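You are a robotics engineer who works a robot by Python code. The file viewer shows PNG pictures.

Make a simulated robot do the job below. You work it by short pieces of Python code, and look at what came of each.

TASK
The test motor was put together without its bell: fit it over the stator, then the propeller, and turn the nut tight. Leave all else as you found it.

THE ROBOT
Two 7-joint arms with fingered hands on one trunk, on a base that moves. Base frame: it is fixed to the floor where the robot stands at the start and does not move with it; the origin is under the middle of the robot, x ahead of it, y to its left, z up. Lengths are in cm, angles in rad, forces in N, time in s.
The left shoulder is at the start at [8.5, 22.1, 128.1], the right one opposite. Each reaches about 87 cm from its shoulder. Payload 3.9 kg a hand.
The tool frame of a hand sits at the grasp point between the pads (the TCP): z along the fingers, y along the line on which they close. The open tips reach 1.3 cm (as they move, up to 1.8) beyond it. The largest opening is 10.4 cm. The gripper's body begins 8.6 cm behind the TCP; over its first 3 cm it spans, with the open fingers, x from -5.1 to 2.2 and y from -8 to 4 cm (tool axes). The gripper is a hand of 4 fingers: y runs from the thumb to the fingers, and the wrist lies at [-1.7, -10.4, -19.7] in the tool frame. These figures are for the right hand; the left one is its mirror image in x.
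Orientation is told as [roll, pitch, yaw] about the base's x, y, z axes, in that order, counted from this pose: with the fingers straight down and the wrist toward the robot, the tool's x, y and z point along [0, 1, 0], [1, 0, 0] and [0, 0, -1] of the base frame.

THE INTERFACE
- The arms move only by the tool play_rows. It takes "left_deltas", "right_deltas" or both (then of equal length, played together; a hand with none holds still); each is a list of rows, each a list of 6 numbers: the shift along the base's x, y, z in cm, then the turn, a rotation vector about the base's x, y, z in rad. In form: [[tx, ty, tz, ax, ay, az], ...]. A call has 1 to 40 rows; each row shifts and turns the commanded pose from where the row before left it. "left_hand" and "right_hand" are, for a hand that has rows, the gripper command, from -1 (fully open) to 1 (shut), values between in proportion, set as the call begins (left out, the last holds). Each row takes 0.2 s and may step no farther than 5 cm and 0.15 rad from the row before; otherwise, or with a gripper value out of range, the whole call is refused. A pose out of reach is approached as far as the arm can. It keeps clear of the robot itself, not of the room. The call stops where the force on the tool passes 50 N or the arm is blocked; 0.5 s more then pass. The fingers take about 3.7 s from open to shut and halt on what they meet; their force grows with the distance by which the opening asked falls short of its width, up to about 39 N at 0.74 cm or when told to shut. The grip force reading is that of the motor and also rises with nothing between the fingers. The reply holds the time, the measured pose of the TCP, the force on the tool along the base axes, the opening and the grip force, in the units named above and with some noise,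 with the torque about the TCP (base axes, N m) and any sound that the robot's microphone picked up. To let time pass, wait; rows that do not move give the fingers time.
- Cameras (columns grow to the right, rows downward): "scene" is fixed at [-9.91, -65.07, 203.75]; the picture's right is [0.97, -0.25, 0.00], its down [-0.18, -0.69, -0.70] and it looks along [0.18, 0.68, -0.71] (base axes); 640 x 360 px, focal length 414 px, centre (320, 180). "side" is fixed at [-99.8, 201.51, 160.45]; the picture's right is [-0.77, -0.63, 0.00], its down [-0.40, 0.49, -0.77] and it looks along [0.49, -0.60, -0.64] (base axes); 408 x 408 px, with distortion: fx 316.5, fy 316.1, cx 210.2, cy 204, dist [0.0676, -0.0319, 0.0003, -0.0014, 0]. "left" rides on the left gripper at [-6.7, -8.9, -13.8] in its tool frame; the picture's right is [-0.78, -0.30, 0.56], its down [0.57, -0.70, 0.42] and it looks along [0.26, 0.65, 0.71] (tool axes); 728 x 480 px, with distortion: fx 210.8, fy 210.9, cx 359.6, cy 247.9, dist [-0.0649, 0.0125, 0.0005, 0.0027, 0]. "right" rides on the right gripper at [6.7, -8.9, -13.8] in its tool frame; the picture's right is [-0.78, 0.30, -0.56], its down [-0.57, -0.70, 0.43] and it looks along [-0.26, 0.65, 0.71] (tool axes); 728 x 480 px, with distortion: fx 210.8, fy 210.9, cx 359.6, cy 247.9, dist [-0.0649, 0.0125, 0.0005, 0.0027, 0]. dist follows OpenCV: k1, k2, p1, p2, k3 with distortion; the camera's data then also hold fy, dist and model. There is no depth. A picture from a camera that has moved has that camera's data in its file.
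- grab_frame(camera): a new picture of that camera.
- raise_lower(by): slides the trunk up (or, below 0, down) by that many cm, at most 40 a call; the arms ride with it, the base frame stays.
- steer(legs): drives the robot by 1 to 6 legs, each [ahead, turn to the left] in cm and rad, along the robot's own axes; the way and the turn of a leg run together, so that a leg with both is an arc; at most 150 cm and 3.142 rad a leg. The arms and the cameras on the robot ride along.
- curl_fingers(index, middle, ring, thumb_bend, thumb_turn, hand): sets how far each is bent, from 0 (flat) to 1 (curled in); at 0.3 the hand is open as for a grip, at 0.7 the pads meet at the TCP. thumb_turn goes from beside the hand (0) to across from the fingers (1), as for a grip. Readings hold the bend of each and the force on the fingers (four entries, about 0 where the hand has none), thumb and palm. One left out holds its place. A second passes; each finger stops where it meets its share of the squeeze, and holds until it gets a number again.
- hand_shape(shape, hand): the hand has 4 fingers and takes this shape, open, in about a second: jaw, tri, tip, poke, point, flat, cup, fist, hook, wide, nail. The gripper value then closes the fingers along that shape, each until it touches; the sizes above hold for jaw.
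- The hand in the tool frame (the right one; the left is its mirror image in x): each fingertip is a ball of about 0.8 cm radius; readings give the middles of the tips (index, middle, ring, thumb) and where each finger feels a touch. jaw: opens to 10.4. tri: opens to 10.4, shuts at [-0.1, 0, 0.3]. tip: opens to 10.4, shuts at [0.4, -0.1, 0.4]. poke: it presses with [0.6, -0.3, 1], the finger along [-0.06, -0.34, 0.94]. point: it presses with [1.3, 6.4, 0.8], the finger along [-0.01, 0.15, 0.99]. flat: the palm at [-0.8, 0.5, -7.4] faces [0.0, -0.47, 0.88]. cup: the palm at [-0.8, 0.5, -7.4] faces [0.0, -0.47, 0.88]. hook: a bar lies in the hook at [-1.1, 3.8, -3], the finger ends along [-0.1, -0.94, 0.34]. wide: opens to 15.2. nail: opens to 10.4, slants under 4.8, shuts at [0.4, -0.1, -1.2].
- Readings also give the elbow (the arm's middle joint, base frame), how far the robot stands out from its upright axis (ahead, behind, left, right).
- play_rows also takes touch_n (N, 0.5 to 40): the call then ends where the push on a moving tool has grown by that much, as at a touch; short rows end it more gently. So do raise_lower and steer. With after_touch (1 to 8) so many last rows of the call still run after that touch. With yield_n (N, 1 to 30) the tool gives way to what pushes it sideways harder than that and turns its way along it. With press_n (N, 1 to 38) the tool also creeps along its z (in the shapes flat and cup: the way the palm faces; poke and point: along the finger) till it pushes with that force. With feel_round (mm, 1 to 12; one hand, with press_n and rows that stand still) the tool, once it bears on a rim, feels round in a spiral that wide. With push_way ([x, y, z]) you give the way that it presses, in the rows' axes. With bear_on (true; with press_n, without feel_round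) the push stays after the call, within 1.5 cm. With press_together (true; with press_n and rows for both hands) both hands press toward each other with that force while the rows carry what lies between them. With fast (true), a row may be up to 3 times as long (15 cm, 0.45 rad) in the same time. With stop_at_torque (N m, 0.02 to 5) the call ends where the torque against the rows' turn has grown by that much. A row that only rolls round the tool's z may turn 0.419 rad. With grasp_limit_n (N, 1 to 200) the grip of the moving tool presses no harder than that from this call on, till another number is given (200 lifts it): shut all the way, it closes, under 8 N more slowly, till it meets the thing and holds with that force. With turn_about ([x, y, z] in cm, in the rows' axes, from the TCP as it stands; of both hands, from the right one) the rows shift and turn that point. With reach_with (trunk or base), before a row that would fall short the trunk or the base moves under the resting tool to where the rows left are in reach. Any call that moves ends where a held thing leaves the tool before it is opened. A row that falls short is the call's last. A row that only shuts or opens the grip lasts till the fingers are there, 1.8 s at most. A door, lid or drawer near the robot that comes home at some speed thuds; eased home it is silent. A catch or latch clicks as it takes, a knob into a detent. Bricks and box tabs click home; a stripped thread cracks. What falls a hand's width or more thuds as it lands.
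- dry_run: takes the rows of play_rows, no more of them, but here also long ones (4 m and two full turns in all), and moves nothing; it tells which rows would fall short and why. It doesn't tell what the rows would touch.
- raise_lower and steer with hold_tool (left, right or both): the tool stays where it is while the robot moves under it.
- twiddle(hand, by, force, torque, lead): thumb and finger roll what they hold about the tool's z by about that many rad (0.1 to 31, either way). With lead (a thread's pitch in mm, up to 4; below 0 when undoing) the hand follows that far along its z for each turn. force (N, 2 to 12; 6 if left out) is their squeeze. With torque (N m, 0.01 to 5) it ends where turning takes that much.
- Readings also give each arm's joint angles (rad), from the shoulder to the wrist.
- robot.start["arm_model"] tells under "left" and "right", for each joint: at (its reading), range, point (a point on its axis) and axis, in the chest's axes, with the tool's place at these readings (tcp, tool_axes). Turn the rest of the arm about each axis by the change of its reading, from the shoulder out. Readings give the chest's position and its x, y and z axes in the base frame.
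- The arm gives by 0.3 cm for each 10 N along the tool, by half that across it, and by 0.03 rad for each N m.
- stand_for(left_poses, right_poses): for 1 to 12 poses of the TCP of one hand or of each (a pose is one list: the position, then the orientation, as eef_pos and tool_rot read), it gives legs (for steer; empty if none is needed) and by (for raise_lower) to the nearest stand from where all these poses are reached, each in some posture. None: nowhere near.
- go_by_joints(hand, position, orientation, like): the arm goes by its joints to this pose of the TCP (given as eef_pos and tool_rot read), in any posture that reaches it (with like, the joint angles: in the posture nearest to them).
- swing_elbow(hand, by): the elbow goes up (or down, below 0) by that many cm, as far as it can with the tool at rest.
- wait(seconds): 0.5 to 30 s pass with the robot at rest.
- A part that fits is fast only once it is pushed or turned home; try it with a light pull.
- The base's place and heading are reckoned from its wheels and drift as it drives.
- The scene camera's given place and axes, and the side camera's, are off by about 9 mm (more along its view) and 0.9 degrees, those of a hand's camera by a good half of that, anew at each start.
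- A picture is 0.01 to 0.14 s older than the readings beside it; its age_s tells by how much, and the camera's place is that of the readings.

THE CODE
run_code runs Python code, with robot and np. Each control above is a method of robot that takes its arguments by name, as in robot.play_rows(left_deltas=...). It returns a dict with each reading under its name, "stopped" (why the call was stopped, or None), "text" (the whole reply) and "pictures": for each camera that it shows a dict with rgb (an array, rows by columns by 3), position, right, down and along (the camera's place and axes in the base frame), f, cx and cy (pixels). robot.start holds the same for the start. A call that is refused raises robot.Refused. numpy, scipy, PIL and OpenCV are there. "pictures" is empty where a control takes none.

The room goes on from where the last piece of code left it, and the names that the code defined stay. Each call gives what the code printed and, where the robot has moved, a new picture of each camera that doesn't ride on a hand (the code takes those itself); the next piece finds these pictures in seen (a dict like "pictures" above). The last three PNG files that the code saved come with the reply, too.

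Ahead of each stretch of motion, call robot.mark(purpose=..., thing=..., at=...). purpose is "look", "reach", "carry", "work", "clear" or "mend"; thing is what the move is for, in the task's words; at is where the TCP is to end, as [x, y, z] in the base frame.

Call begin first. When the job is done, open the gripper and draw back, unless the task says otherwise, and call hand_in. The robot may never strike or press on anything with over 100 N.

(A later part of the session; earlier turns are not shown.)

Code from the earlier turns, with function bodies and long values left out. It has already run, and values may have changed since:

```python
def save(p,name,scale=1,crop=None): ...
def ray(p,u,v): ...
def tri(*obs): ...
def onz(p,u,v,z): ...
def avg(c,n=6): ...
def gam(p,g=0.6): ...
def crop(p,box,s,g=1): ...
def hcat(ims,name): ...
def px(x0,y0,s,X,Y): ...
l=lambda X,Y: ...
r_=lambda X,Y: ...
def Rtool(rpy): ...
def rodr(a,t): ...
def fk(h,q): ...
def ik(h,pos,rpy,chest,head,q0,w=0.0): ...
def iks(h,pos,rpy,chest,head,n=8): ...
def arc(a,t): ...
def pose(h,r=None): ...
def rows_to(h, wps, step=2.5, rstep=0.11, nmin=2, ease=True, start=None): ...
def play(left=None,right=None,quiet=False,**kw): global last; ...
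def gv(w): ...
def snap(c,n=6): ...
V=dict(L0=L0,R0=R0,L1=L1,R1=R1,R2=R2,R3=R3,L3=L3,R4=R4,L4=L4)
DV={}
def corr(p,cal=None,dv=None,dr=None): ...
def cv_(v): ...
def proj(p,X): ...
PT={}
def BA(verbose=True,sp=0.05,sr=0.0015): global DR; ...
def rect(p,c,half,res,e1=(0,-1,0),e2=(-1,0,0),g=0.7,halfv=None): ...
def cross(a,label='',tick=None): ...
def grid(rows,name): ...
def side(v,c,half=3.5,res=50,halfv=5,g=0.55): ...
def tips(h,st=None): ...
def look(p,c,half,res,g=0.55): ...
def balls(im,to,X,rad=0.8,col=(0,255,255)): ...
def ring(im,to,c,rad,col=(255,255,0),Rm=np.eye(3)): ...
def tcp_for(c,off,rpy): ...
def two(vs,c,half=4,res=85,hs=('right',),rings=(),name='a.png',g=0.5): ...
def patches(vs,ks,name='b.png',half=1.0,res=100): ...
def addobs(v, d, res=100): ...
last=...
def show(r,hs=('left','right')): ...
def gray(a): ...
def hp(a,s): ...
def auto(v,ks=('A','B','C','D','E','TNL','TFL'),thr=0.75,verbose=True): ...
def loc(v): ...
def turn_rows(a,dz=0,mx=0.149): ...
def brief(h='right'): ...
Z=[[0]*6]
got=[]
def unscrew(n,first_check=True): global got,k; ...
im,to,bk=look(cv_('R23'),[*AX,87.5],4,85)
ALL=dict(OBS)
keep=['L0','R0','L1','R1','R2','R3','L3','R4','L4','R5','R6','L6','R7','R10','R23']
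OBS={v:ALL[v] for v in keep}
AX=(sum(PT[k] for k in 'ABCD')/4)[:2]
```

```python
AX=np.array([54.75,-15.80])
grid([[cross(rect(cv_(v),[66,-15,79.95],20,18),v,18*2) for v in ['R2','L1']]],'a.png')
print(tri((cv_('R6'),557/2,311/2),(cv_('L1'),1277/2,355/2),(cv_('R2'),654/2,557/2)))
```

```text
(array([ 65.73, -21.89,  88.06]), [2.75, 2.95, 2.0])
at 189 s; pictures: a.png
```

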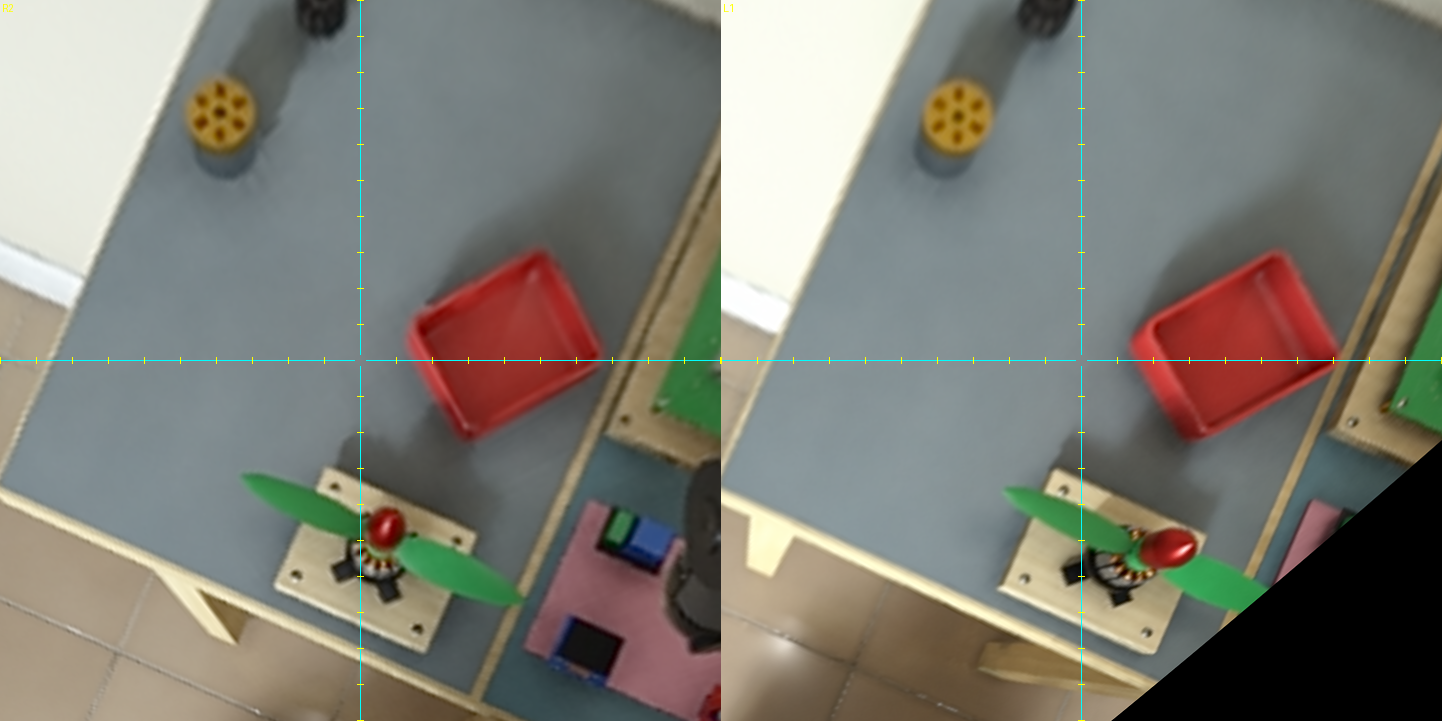

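```python
robot.mark(purpose='carry',thing='nut',at=[66.5,-12,81.3])
rows=rows_to('right',[([60,-14,90.6],[0,0,1.1]),([65.5,-12.3,86.5],[0,0,0.55]),([66.5,-12,84],[0,0,0.5]),([66.5,-12,82.2],[0,0,0.5])],step=1.8,rstep=0.12)
print(len(rows),robot.dry_run(right_deltas=rows)['text'])
play(right=rows)
V['R24']=snap('right');V['L24']=snap('left');auto('L24');auto('R24')
two(['L24','R24'],[66.5,-12,81.5],rings=[([66.5,-12,79.95],0.9),([66.5,-12,80.85],0.9)],hs=())
```

```text
18 every row is in reach
right fingertips at the last pose, as now bent (base frame): [[67.0, -10.8, 81.9], [67.9, -12.5, 81.9], [67.6, -14.8, 88.7], [65.2, -12.8, 82.0]]
t 192.9 stopped: None
  right {'eef_pos': [66.42, -12.1, 82.24], 'tool_rot': [0.0, 0.005, 0.494], 'wrist_force': [0.5, 0.1, -0.2], 'moment': [-0.03, -0.03, 0.0], 'gripper_width': 0.72, 'gripper_force': 14.1, 'finger forces': [11.0, 4.8, 0.0, 0.0, 13.2, 0.0], 'fingertips': [[0.83, 1.08, 0.39], [-1.1, 1.05, 0.4], [-2.97, -0.43, -6.39], [-0.1, -1.45, 0.28]], 'touch': [[0.45, 0.72, 0.43], [-0.67, 0.72, 0.45], None, [-0.19, -0.88, 0.32]], 'joint angles': [1.536, 0.318, -1.567, 1.155, 1.459, -0.67, 0.337]}
L24 {'B': [-2.5, 6.0, 0.96], 'C': [0.5, 5.5, 0.95], 'E': [0.5, 0.5, 0.89], 'TNL': [-1.5, 3.0, 0.99]}
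R24 {'A': [8.0, 0.0, 0.84], 'B': [7.5, -3.5, 0.9], 'TNL': [8.0, -9.0, 0.76]}
at 193 s; pictures: scene, side, a.png
```

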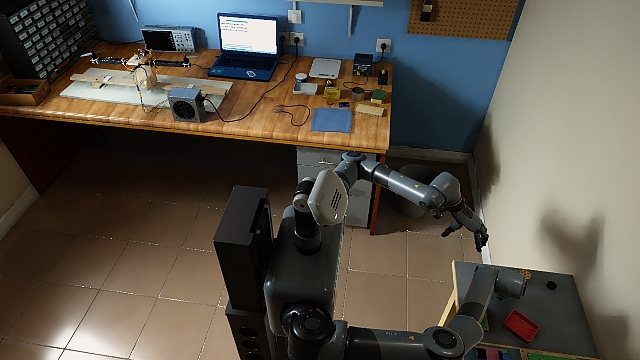

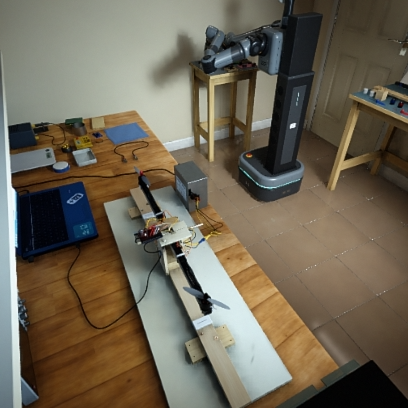

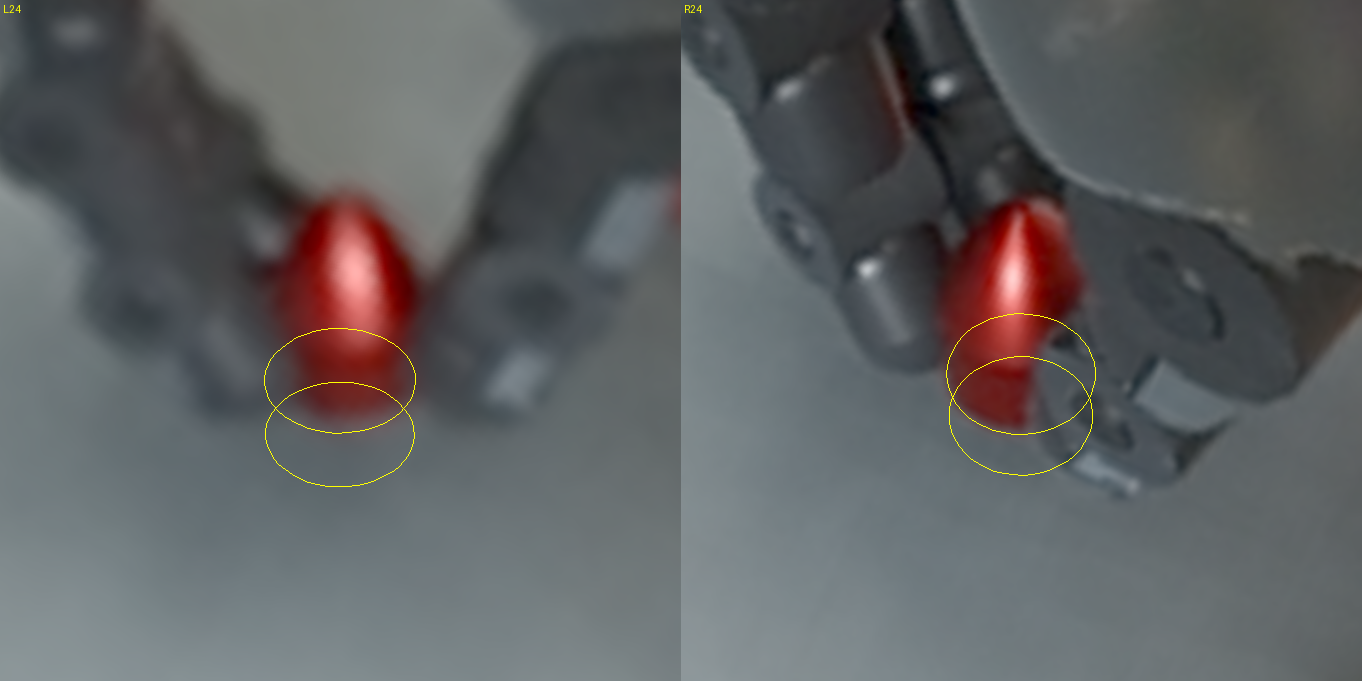

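```python
play(right=[[0,0,-0.2,0,0,0]]*3+[[0,0,-0.1,0,0,0]]*10,touch_n=2.5)
V['R25']=snap('right');V['L25']=snap('left');auto('L25');auto('R25')
two(['L25','R25'],[66.5,-12,81],rings=[([66.45,-12.05,79.95],0.9)],hs=())
```

```text
t 195.4 stopped: stopped in row 10 (right hand): the force on the tool changed by as much as was asked; the commanded pose now lies on the row's line, as far along as the tool got
  right {'eef_pos': [66.48, -11.99, 81.3], 'tool_rot': [0.0, 0.006, 0.494], 'wrist_force': [-0.5, -0.6, 1.5], 'moment': [0.01, 0.0, 0.03], 'gripper_width': 0.73, 'gripper_force': 13.5, 'finger forces': [13.1, 3.9, 0.1, 0.1, 12.9, 0.1], 'fingertips': [[0.83, 1.08, 0.39], [-1.1, 1.05, 0.4], [-2.97, -0.43, -6.39], [0.0, -1.45, 0.31]], 'touch': [[0.6, 0.8, 0.51], [-0.62, 0.62, 0.4], None, [-0.08, -0.89, 0.28]], 'joint angles': [1.52, 0.305, -1.569, 1.138, 1.45, -0.66, 0.332]}
   {'stopped in row 10 (right hand)': "the force on the tool changed by as much as was asked; the commanded pose now lies on the row's line, as far along as the tool got"}
L25 {'B': [-2.5, 6.0, 0.97], 'C': [1.5, 4.5, 0.95], 'E': [1.5, 0.5, 0.88], 'TNL': [-1.5, 2.0, 0.99]}
R25 {'A': [2.5, -2.5, 0.85], 'B': [2.5, -8.5, 0.86], 'TNL': [14.0, -12.0, 0.77]}
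at 195 s; pictures: scene, side, a.png
```

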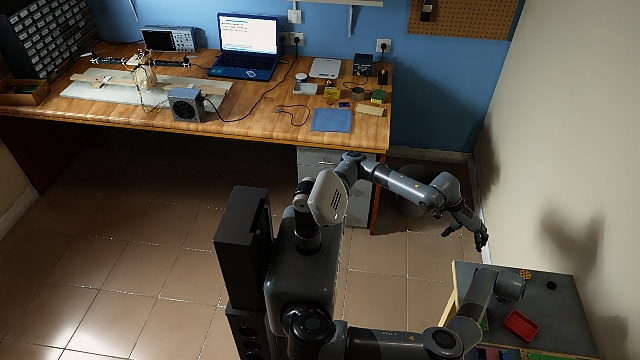

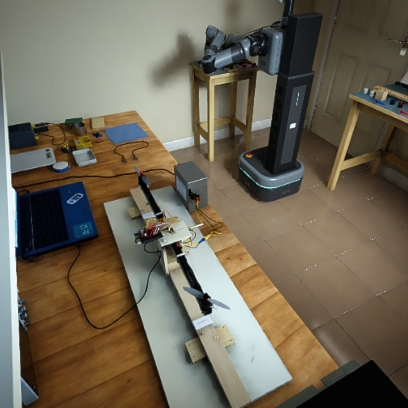

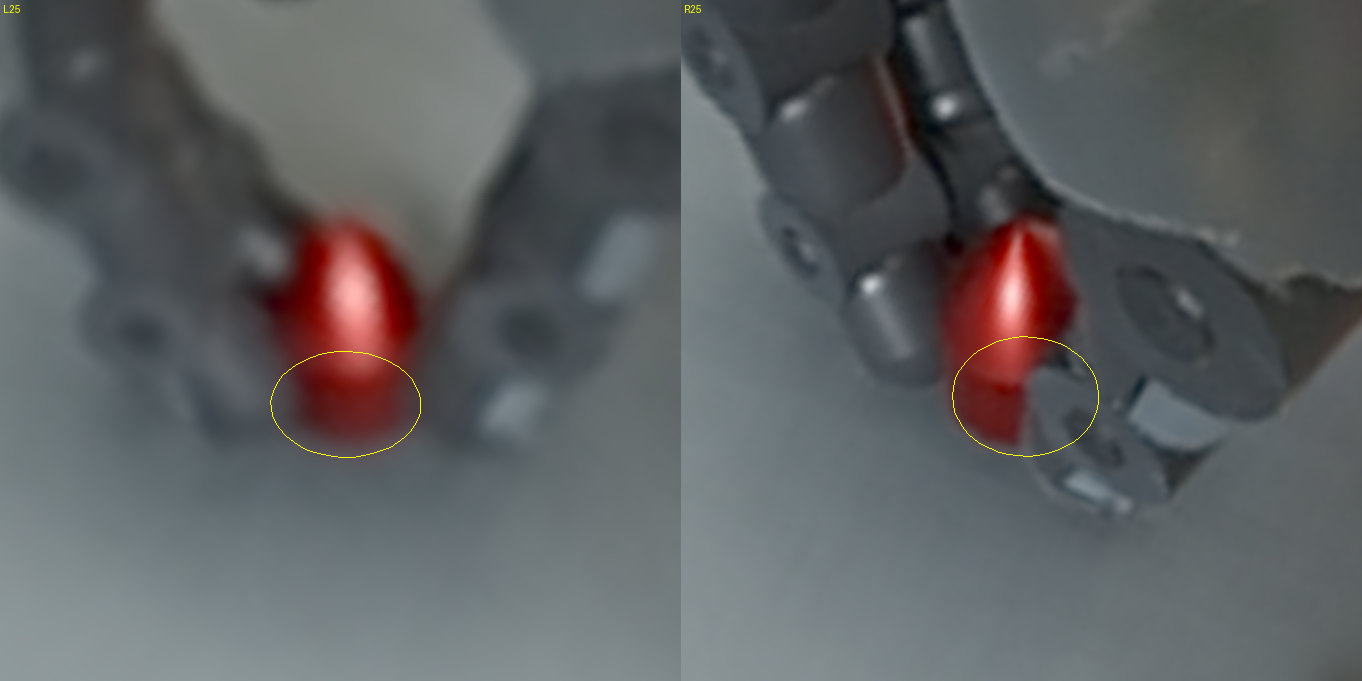

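```python
NUT_SET=dict(last)
robot.mark(purpose='clear',thing='nut',at=[66.5,-12,86])
play(right=Z*2,right_hand=gv(1.6),quiet=True);brief()
V['R26']=snap('right',4);V['L26']=snap('left',4);auto('L26');auto('R26')
two(['L26','R26'],[66.5,-12,81],rings=[([66.45,-12.05,79.95],0.9)],hs=())
```

```text
197.1 None {'eef_pos': [66.48, -11.99, 81.29], 'tool_rot': [-0.001, 0.006, 0.494], 'mean force': [-0.19, -0.15, 1.02], 'moment': [0.02, 0.04, 0.02], 'gripper_width': 1.6, 'finger forces': [0.4, 0.2, 0.0, 0.0, 0.2, 0.0]} {}
L26 {'B': [-2.5, 5.5, 0.97], 'C': [1.5, 4.5, 0.95], 'E': [1.0, 0.5, 0.9], 'TNL': [-1.5, 2.0, 0.99]}
R26 {'A': [2.5, -2.5, 0.84], 'B': [2.5, -9.0, 0.86], 'TNL': [13.0, -13.0, 0.77]}
at 197 s; pictures: scene, side, a.png
```

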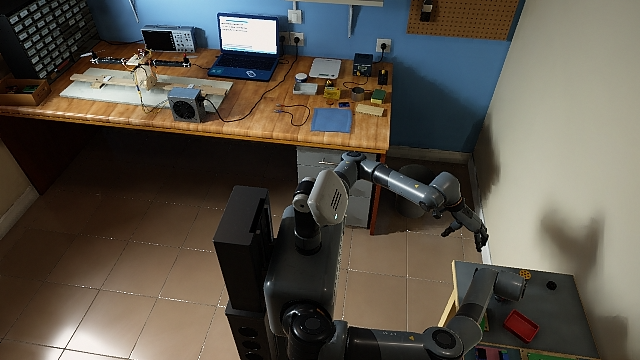

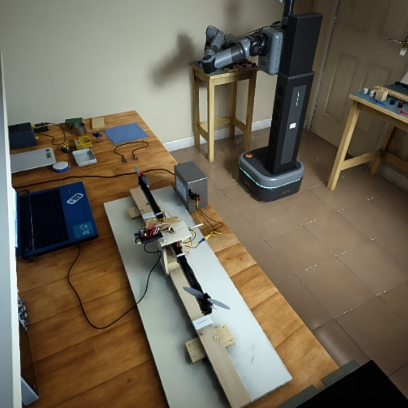

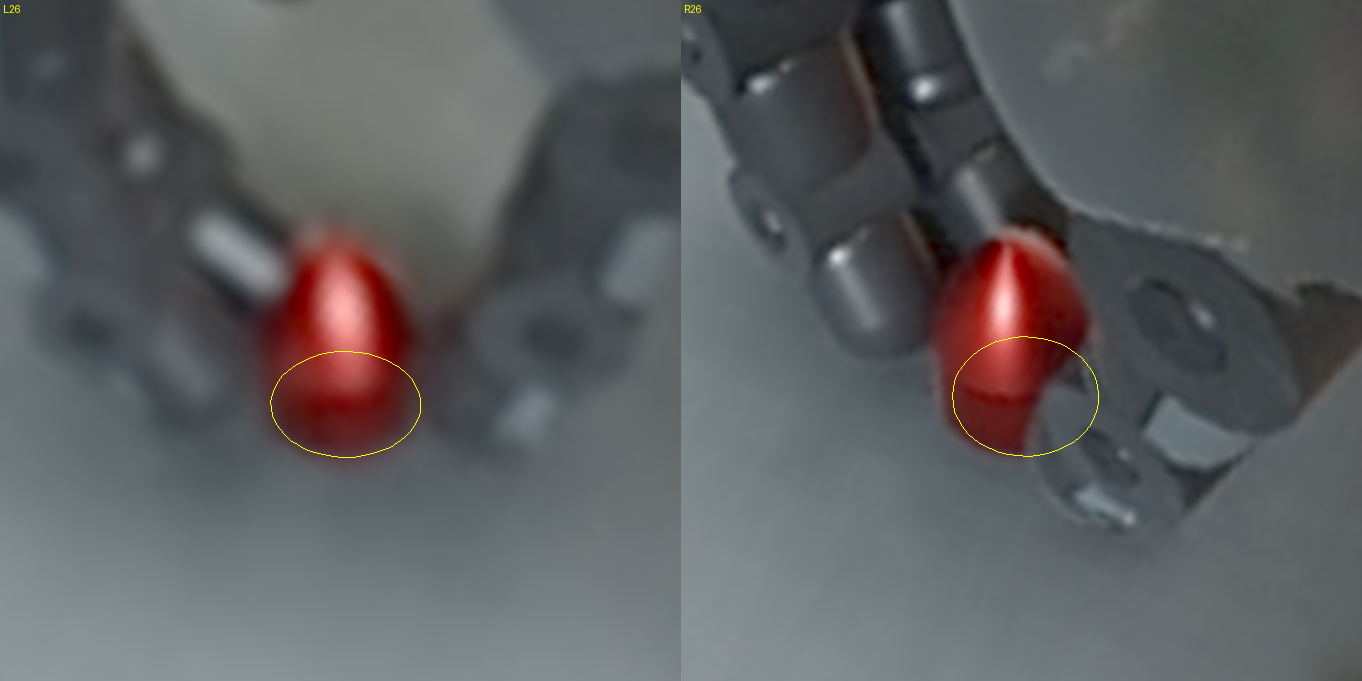

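```python
PY=np.arctan2(*(PT['P1']-PT['P2'])[[1,0]])-np.pi/2;print(PY)
robot.mark(purpose='reach',thing='propeller',at=[54.75,-15.8,85.8])
p0,r0=pose('right')
up=[[0,0,0.1,0,0,0],[0,0,0.15,0,0,0],[0,0,0.25,0,0,0],[0,0,0.5,0,0,0]]
rows=up+rows_to('right',[(p0+[0,0,4],[0,0,0.49]),([63.5,-13,88.8],[0,0,0.25]),([57,-15,90.2],[0,0,-0.25]),([54.85,-15.8,89.5],[0,0,PY]),([54.8,-15.8,87.8],[0,0,PY])],step=1.8,start=(p0+[0,0,1],r0))
print(len(rows),robot.dry_run(right_deltas=rows)['text'])
play(right=rows,right_hand=gv(3.0))
V['R27']=snap('right');V['L27']=snap('left');auto('L27');auto('R27')
two(['L27','R27'],[*AX,86],rings=[([*AX,85.75],0.77)])
CT=np.array([6.78,-8.92,-13.82])
def camtool(h):
    vs=[v for v in V if V[v]['cam']==h and 'st' in V[v]]
    c=np.mean([Rtool(pose(h,V[v]['st'])[1]).T@(V[v]['position']-pose(h,V[v]['st'])[0]) for v in vs],0);return c
print(camtool('left'),camtool('right'))
def tcp_vis(v):
    h=V[v]['cam'];c=camtool('right')*([1,1,1] if h=='right' else [-1,1,1])
    return V[v]['position']+DV[v][:3]-Rtool(pose(h,V[v]['st'])[1])@c
print(tcp_vis('R27'),tcp_vis('R25'),tcp_vis('R23'))
save(V['R27'],'r.png',2)
```

```text
-0.41232754898067947
19 every row is in reach
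right fingertips at the last pose, as now bent (base frame): [[56.7, -15.7, 87.4], [55.6, -17.4, 87.4], [53.2, -18.4, 94.2], [53.3, -15.0, 87.6]]
t 201.3 stopped: None
  right {'eef_pos': [54.8, -15.73, 87.91], 'tool_rot': [0.001, -0.002, -0.408], 'wrist_force': [0.4, -0.1, 0.4], 'moment': [-0.01, -0.01, -0.02], 'gripper_width': 2.98, 'gripper_force': 0.1, 'finger forces': [0.0, 0.0, 0.0, 0.1, 0.1, 0.0], 'fingertips': [[0.86, 2.36, 0.38], [-1.17, 2.32, 0.43], [-3.01, -0.65, -5.37], [-0.04, -2.39, 0.28]], 'joint angles': [1.658, 0.637, -1.651, 1.883, 0.956, -1.253, 1.778]}
L27 {'B': [-0.5, 5.5, 0.98], 'C': [1.0, 3.5, 0.91], 'TNL': [-1.5, 3.0, 0.99]}
R27 {'B': [9.5, -2.0, 0.98], 'C': [8.0, -1.5, 0.9], 'TNL': [5.0, -2.0, 0.99], 'TFL': [9.0, -3.5, 0.94]}
[ -6.703  -9.004 -13.672] [  6.702  -8.929 -13.844]
[ 54.755 -15.854  87.854] [ 66.375 -11.915  81.435] [ 54.598 -15.763  90.929]
at 201 s; pictures: scene, side, a.png, r.png
```

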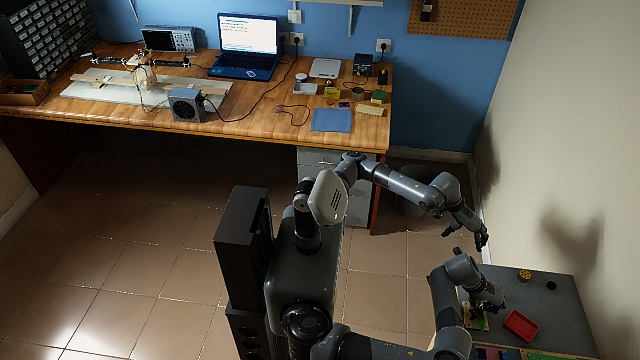

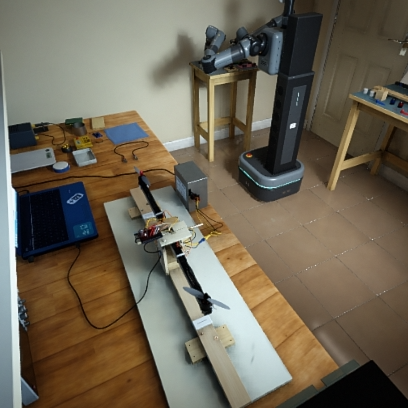

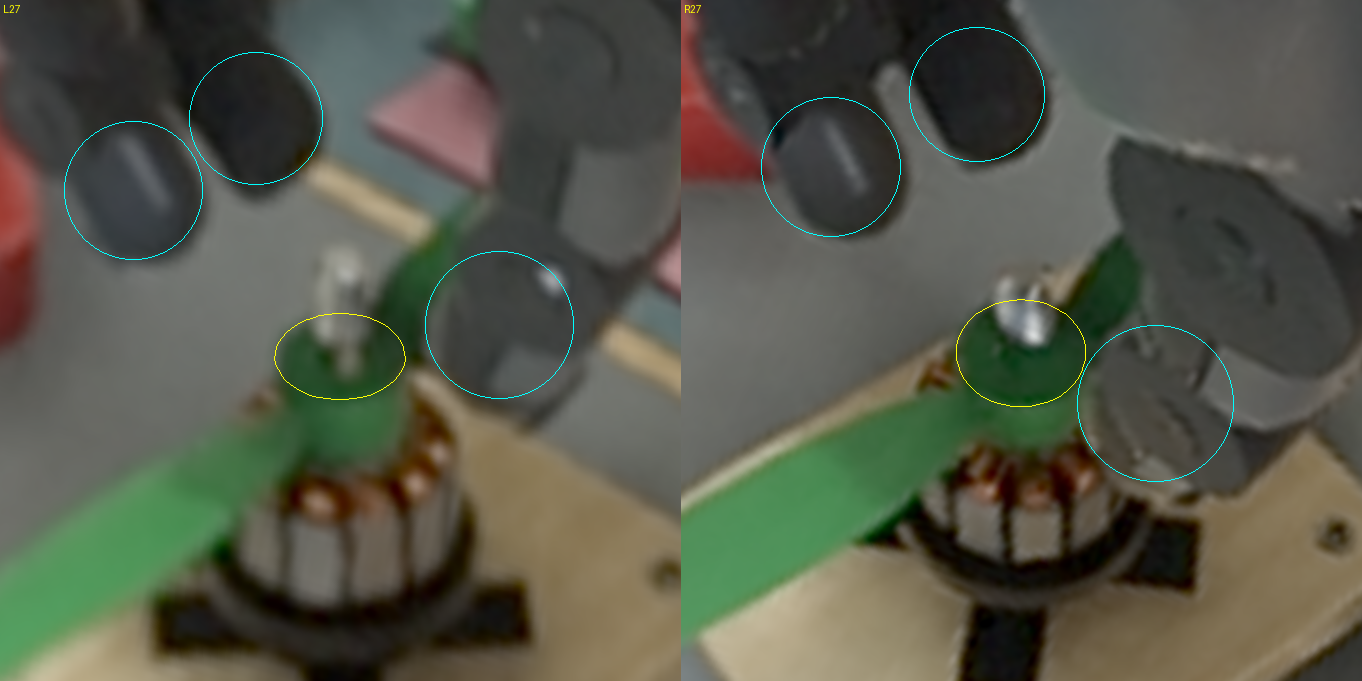

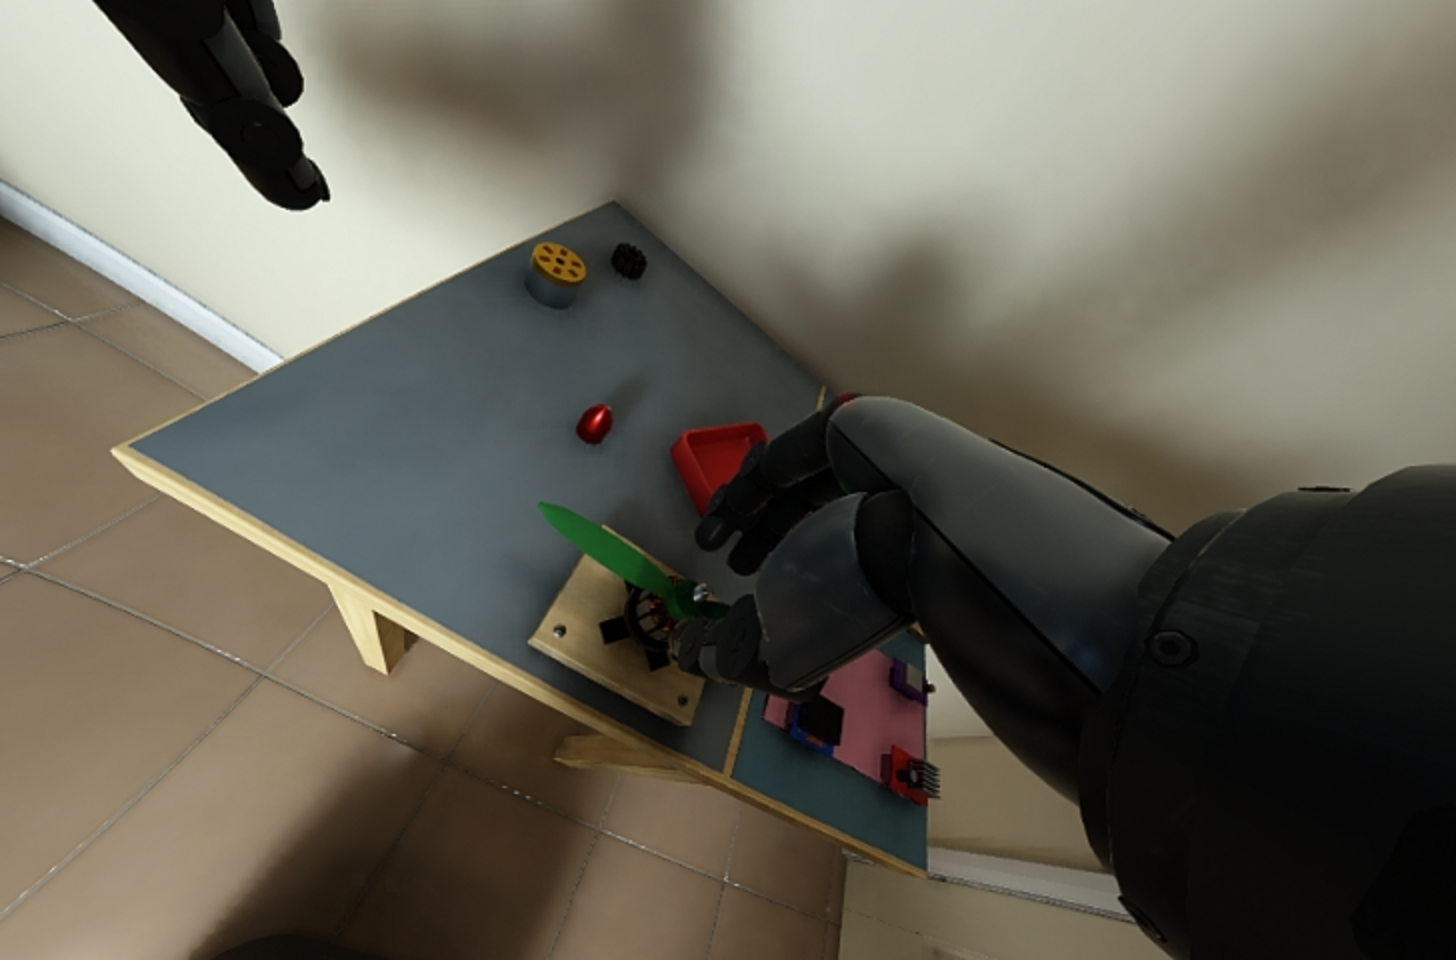

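```python
play(right=[[0.01,0.02,-0.55,0,0,0]]*3+[[0,0,-0.3,0,0,0],[0,0,-0.2,0,0,0]],touch_n=4,quiet=True);brief()
if not last['stopped']:
    play(right=Z*4,right_hand=1,grasp_limit_n=8)
V['R28']=snap('right');V['L28']=snap('left');auto('L28');auto('R28');print(tcp_vis('R28'))
two(['L28','R28'],[*AX,86],rings=[([*AX,85.75],0.77)],hs=())
patches(['R27','R28','L27','L28'],['P1','P2'])
```

```text
202.7 None {'eef_pos': [54.78, -15.78, 85.69], 'tool_rot': [0.001, -0.002, -0.408], 'mean force': None, 'moment': [0.02, 0.0, -0.02], 'gripper_width': 2.98, 'finger forces': [0.0, 0.0, 0.0, 0.1, 0.0, 0.0]} {}
t 205.3 stopped: None
  right {'eef_pos': [55.05, -15.82, 85.92], 'tool_rot': [0.006, -0.005, -0.409], 'wrist_force': [4.5, 1.7, 3.7], 'mean force': [1.86, 0.1, 1.97], 'moment': [-0.03, -0.1, 0.03], 'gripper_width': 1.15, 'gripper_force': 8.0, 'finger forces': [8.3, 2.6, 0.0, 0.1, 5.1, 0.0], 'fingertips': [[0.83, 0.9, 0.48], [-1.05, 1.39, 0.28], [-2.99, -0.69, -6.21], [0.1, -1.43, 0.16]], 'touch': [[0.52, 0.97, 1.09], [-0.78, 1.13, 0.97], None, [-0.1, -0.76, 0.22]], 'joint angles': [1.625, 0.616, -1.672, 1.864, 0.906, -1.237, 1.801]}
L28 {'B': [-0.5, 5.0, 0.98], 'C': [-0.5, 2.5, 0.86], 'TNL': [-1.5, 2.0, 0.99]}
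R28 {'B': [3.5, 6.5, 0.98], 'C': [1.5, 7.5, 0.92], 'TNL': [6.0, 8.0, 0.99], 'TFL': [3.5, 19.5, 0.93]}
[ 54.913 -15.673  85.872]
at 205 s; pictures: scene, side, a.png, b.png
```

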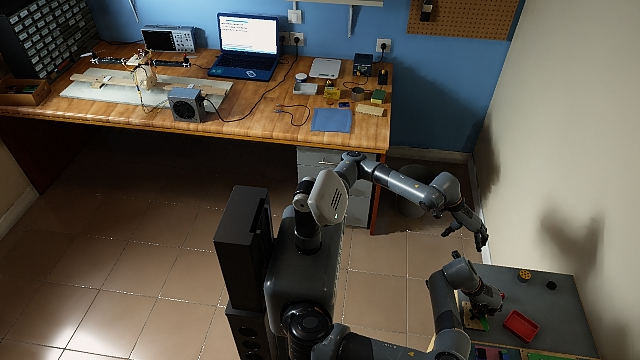

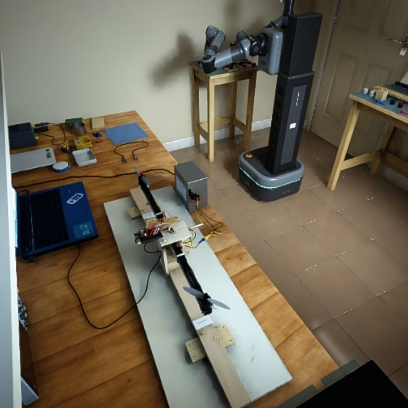

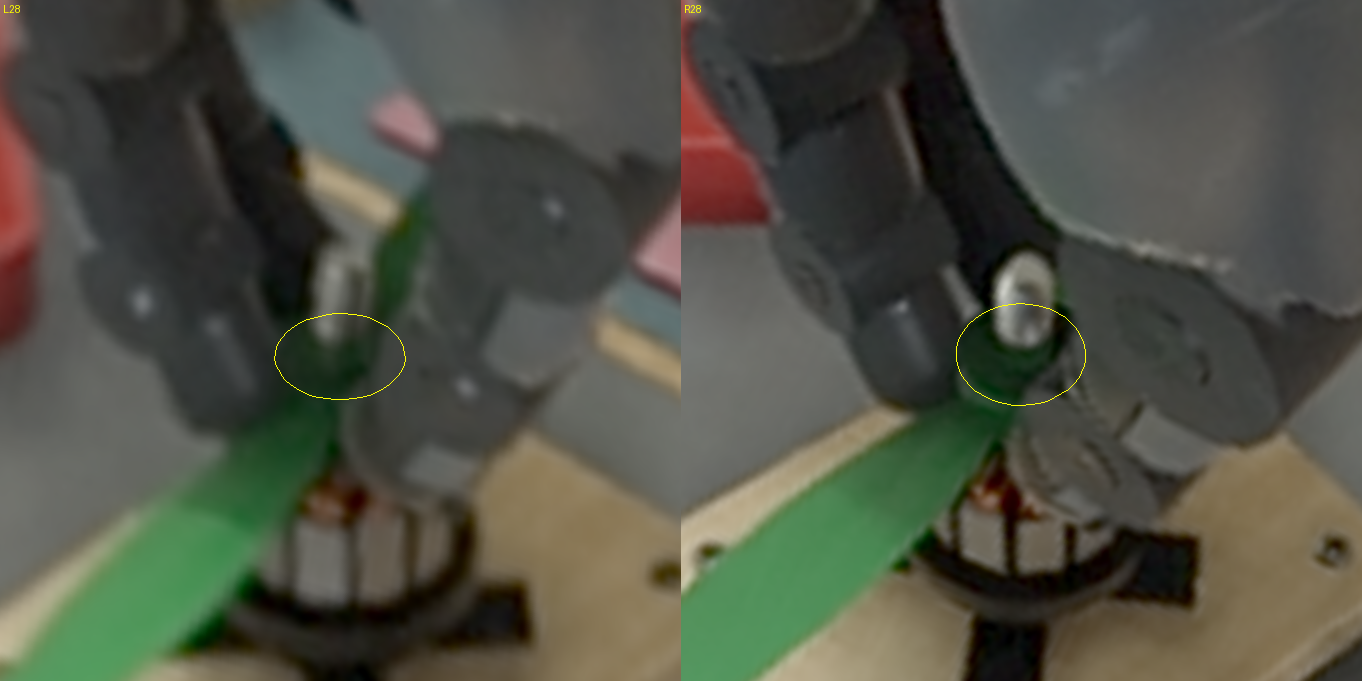

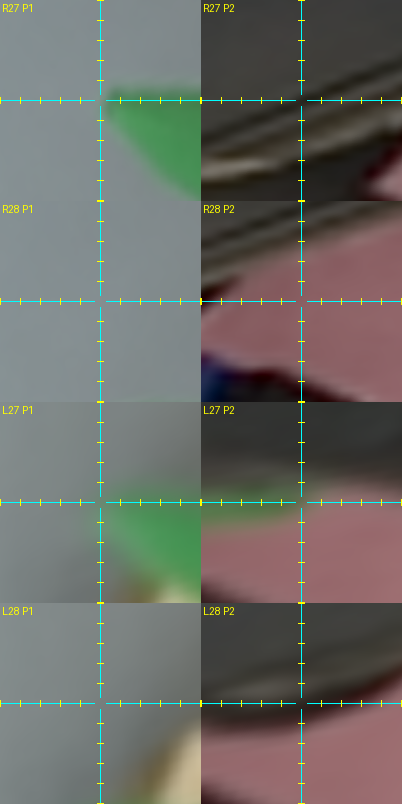

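```python
robot.mark(purpose='carry',thing='propeller',at=[54.8,-15.8,89.5])
play(right=[[0,0,0.1,0,0,0]]*5+Z*3)
V['R29']=snap('right');V['L29']=snap('left');auto('L29');auto('R29');print(tcp_vis('R29'))
two(['L29','R29'],[*AX,86],rings=[([*AX,85.75],0.77)],hs=())
two(['L28','R28','L29','R29'],[*AX,86],half=9,res=38,hs=(),name='b.png')
```

```text
t 207.1 stopped: None
  right {'eef_pos': [54.89, -15.82, 86.17], 'tool_rot': [0.003, -0.003, -0.409], 'wrist_force': [3.7, 1.4, -0.9], 'mean force': [4.22, 0.78, -1.04], 'moment': [0.03, -0.08, 0.01], 'gripper_width': 1.06, 'gripper_force': 7.8, 'finger forces': [5.9, 1.6, 0.0, 0.0, 4.5, 0.1], 'fingertips': [[0.8, 1.04, 0.47], [-1.09, 1.35, 0.37], [-3.04, -0.47, -6.45], [0.03, -1.5, 0.19]], 'touch': [[0.43, 0.94, 1.0], [-1.39, 0.73, 0.1], None, [-0.1, -0.85, 0.22]], 'joint angles': [1.627, 0.618, -1.667, 1.866, 0.916, -1.241, 1.794]}
L29 {'B': [5.5, -1.5, 0.99], 'C': [6.5, -2.5, 0.85], 'TNL': [0.5, -3.5, 1.0]}
R29 {'B': [4.5, -7.0, 0.98], 'C': [3.5, -7.5, 0.94], 'TNL': [7.0, -6.5, 0.92], 'TFL': [5.0, 5.0, 0.94]}
[ 54.897 -15.676  86.086]
at 207 s; pictures: scene, side, a.png, b.png
```

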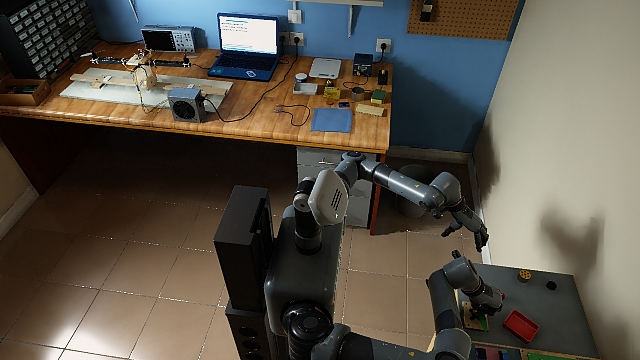

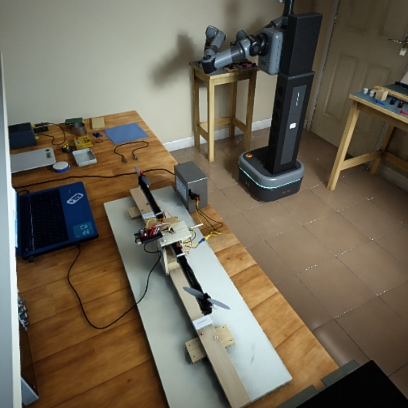

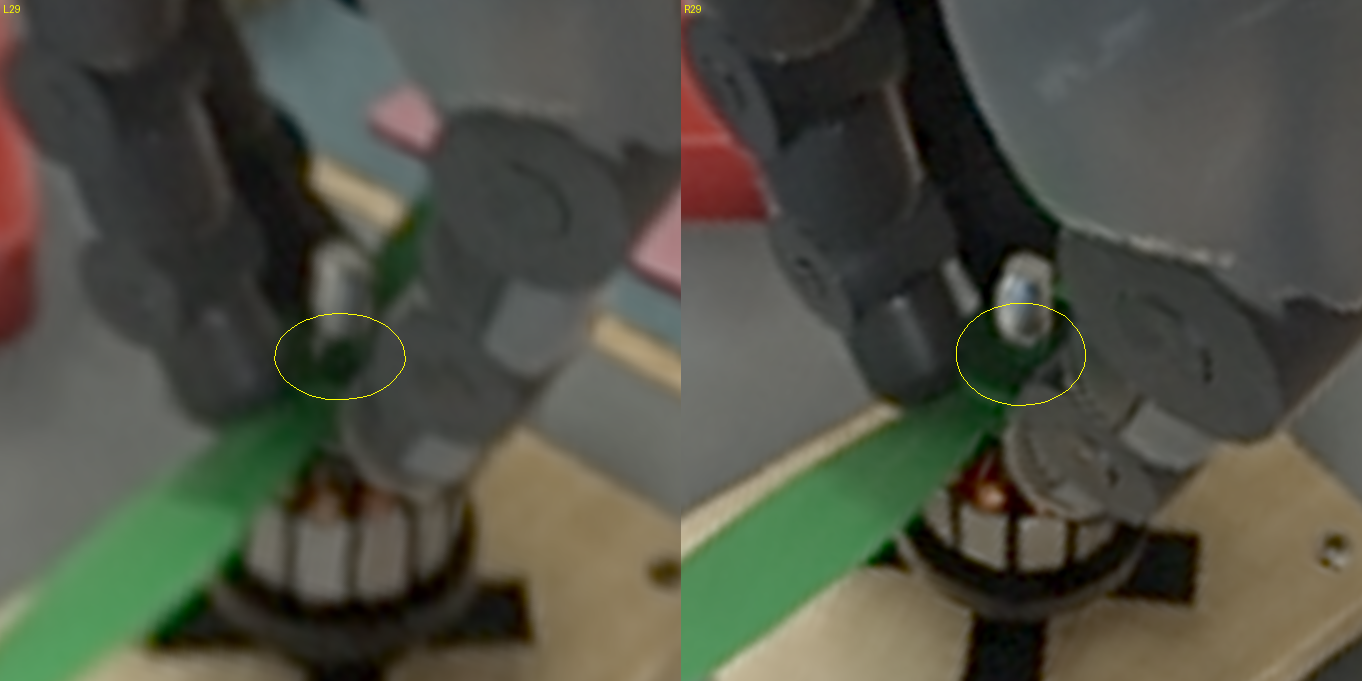

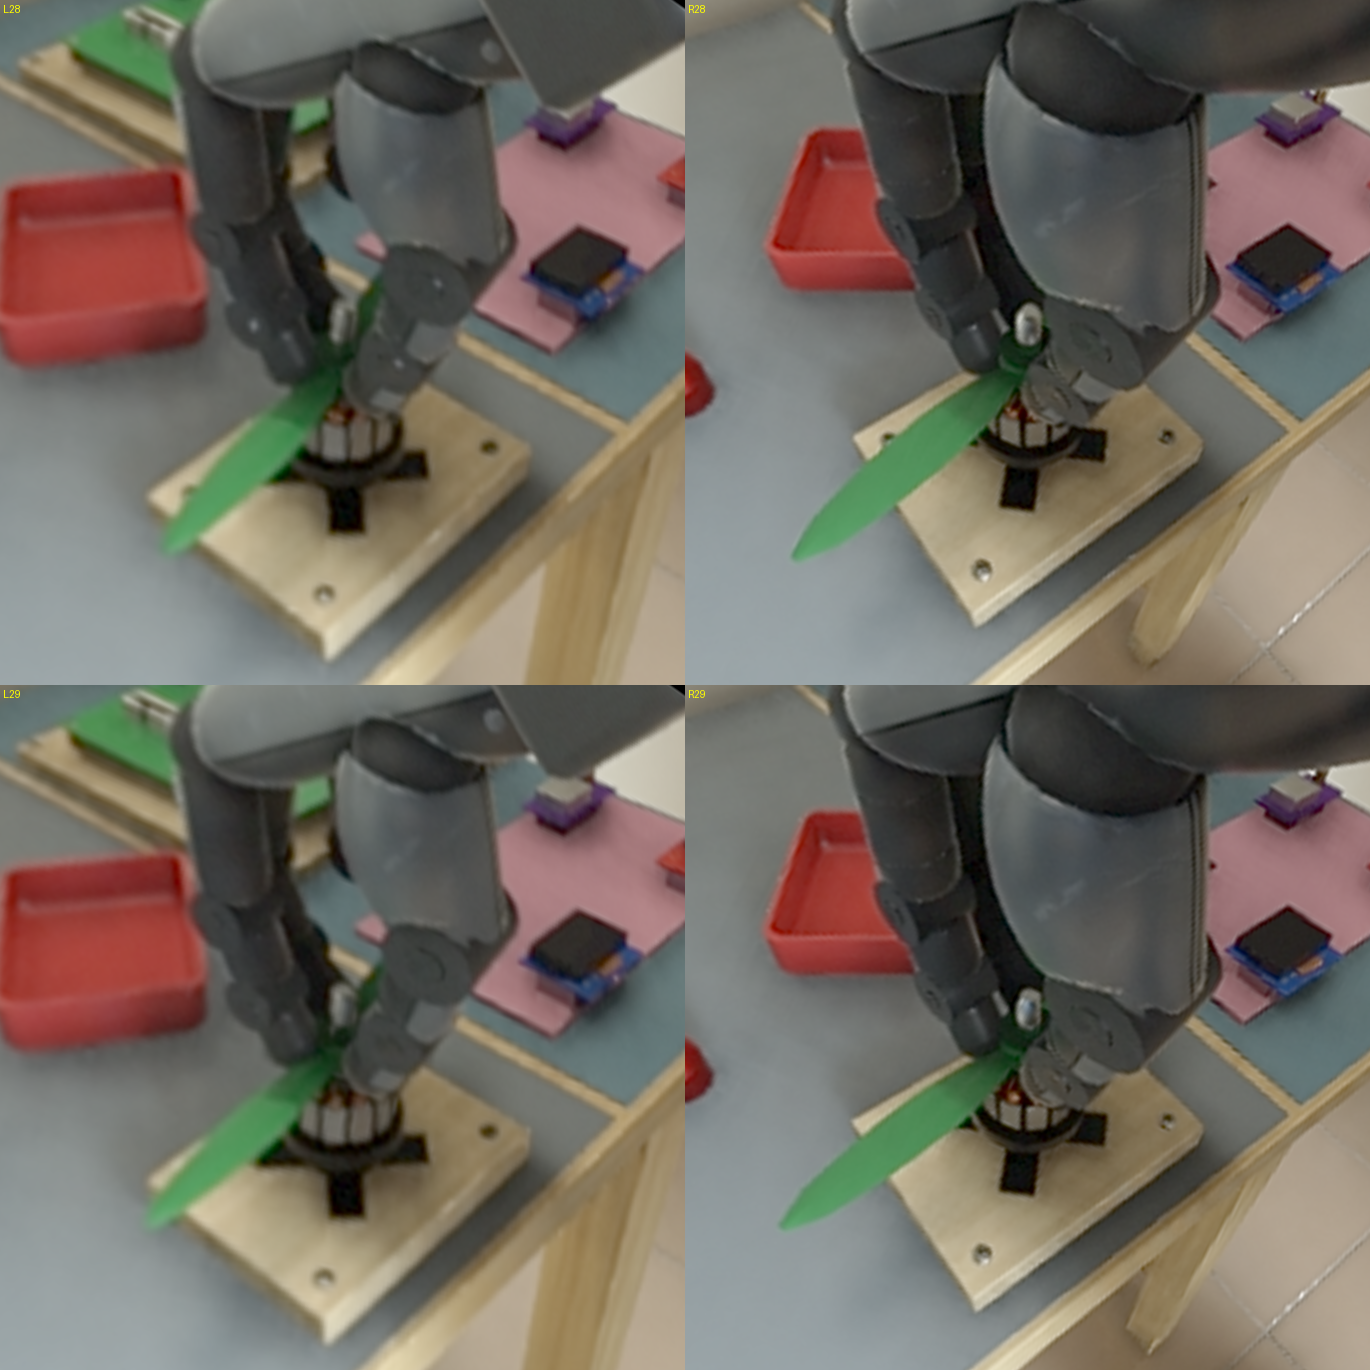

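```python
play(right=[[0.01,0,0.1,0,0,0]]*5+Z*3)
V['R30']=snap('right');V['L30']=snap('left');auto('L30');auto('R30');print(tcp_vis('R30'))
two(['L30','R30'],[*AX,86],rings=[([*AX,85.75],0.77)],hs=())
two(['L30','R30'],[*AX,86],half=9,res=38,hs=(),name='b.png')
```

```text
t 208.8 stopped: None
  right {'eef_pos': [54.89, -15.63, 86.55], 'tool_rot': [0.003, -0.001, -0.407], 'wrist_force': [3.4, 2.5, -1.2], 'mean force': [4.65, 2.16, -1.66], 'moment': [-0.01, -0.02, 0.0], 'gripper_width': 0.7, 'gripper_force': 8.5, 'finger forces': [6.3, 2.8, 0.0, 0.1, 5.8, 0.0], 'fingertips': [[0.7, 0.82, 0.53], [-1.09, 1.16, 0.45], [-3.01, -0.42, -6.45], [0.02, -1.51, 0.36]], 'touch': [[0.56, 0.46, 0.51], [-1.4, 0.68, 0.19], None, [-0.15, -0.77, 0.3]], 'joint angles': [1.634, 0.621, -1.658, 1.869, 0.927, -1.246, 1.787]}
L30 {'B': [5.0, -1.5, 0.98], 'C': [6.5, -1.5, 0.86], 'TNL': [-0.5, -3.5, 1.0]}
R30 {'B': [1.5, 2.0, 0.98], 'C': [-0.5, 1.5, 0.9], 'TNL': [2.5, 3.0, 0.88], 'TFL': [1.0, 14.0, 0.94]}
[ 54.908 -15.642  86.534]
at 209 s; pictures: scene, side, a.png, b.png
```

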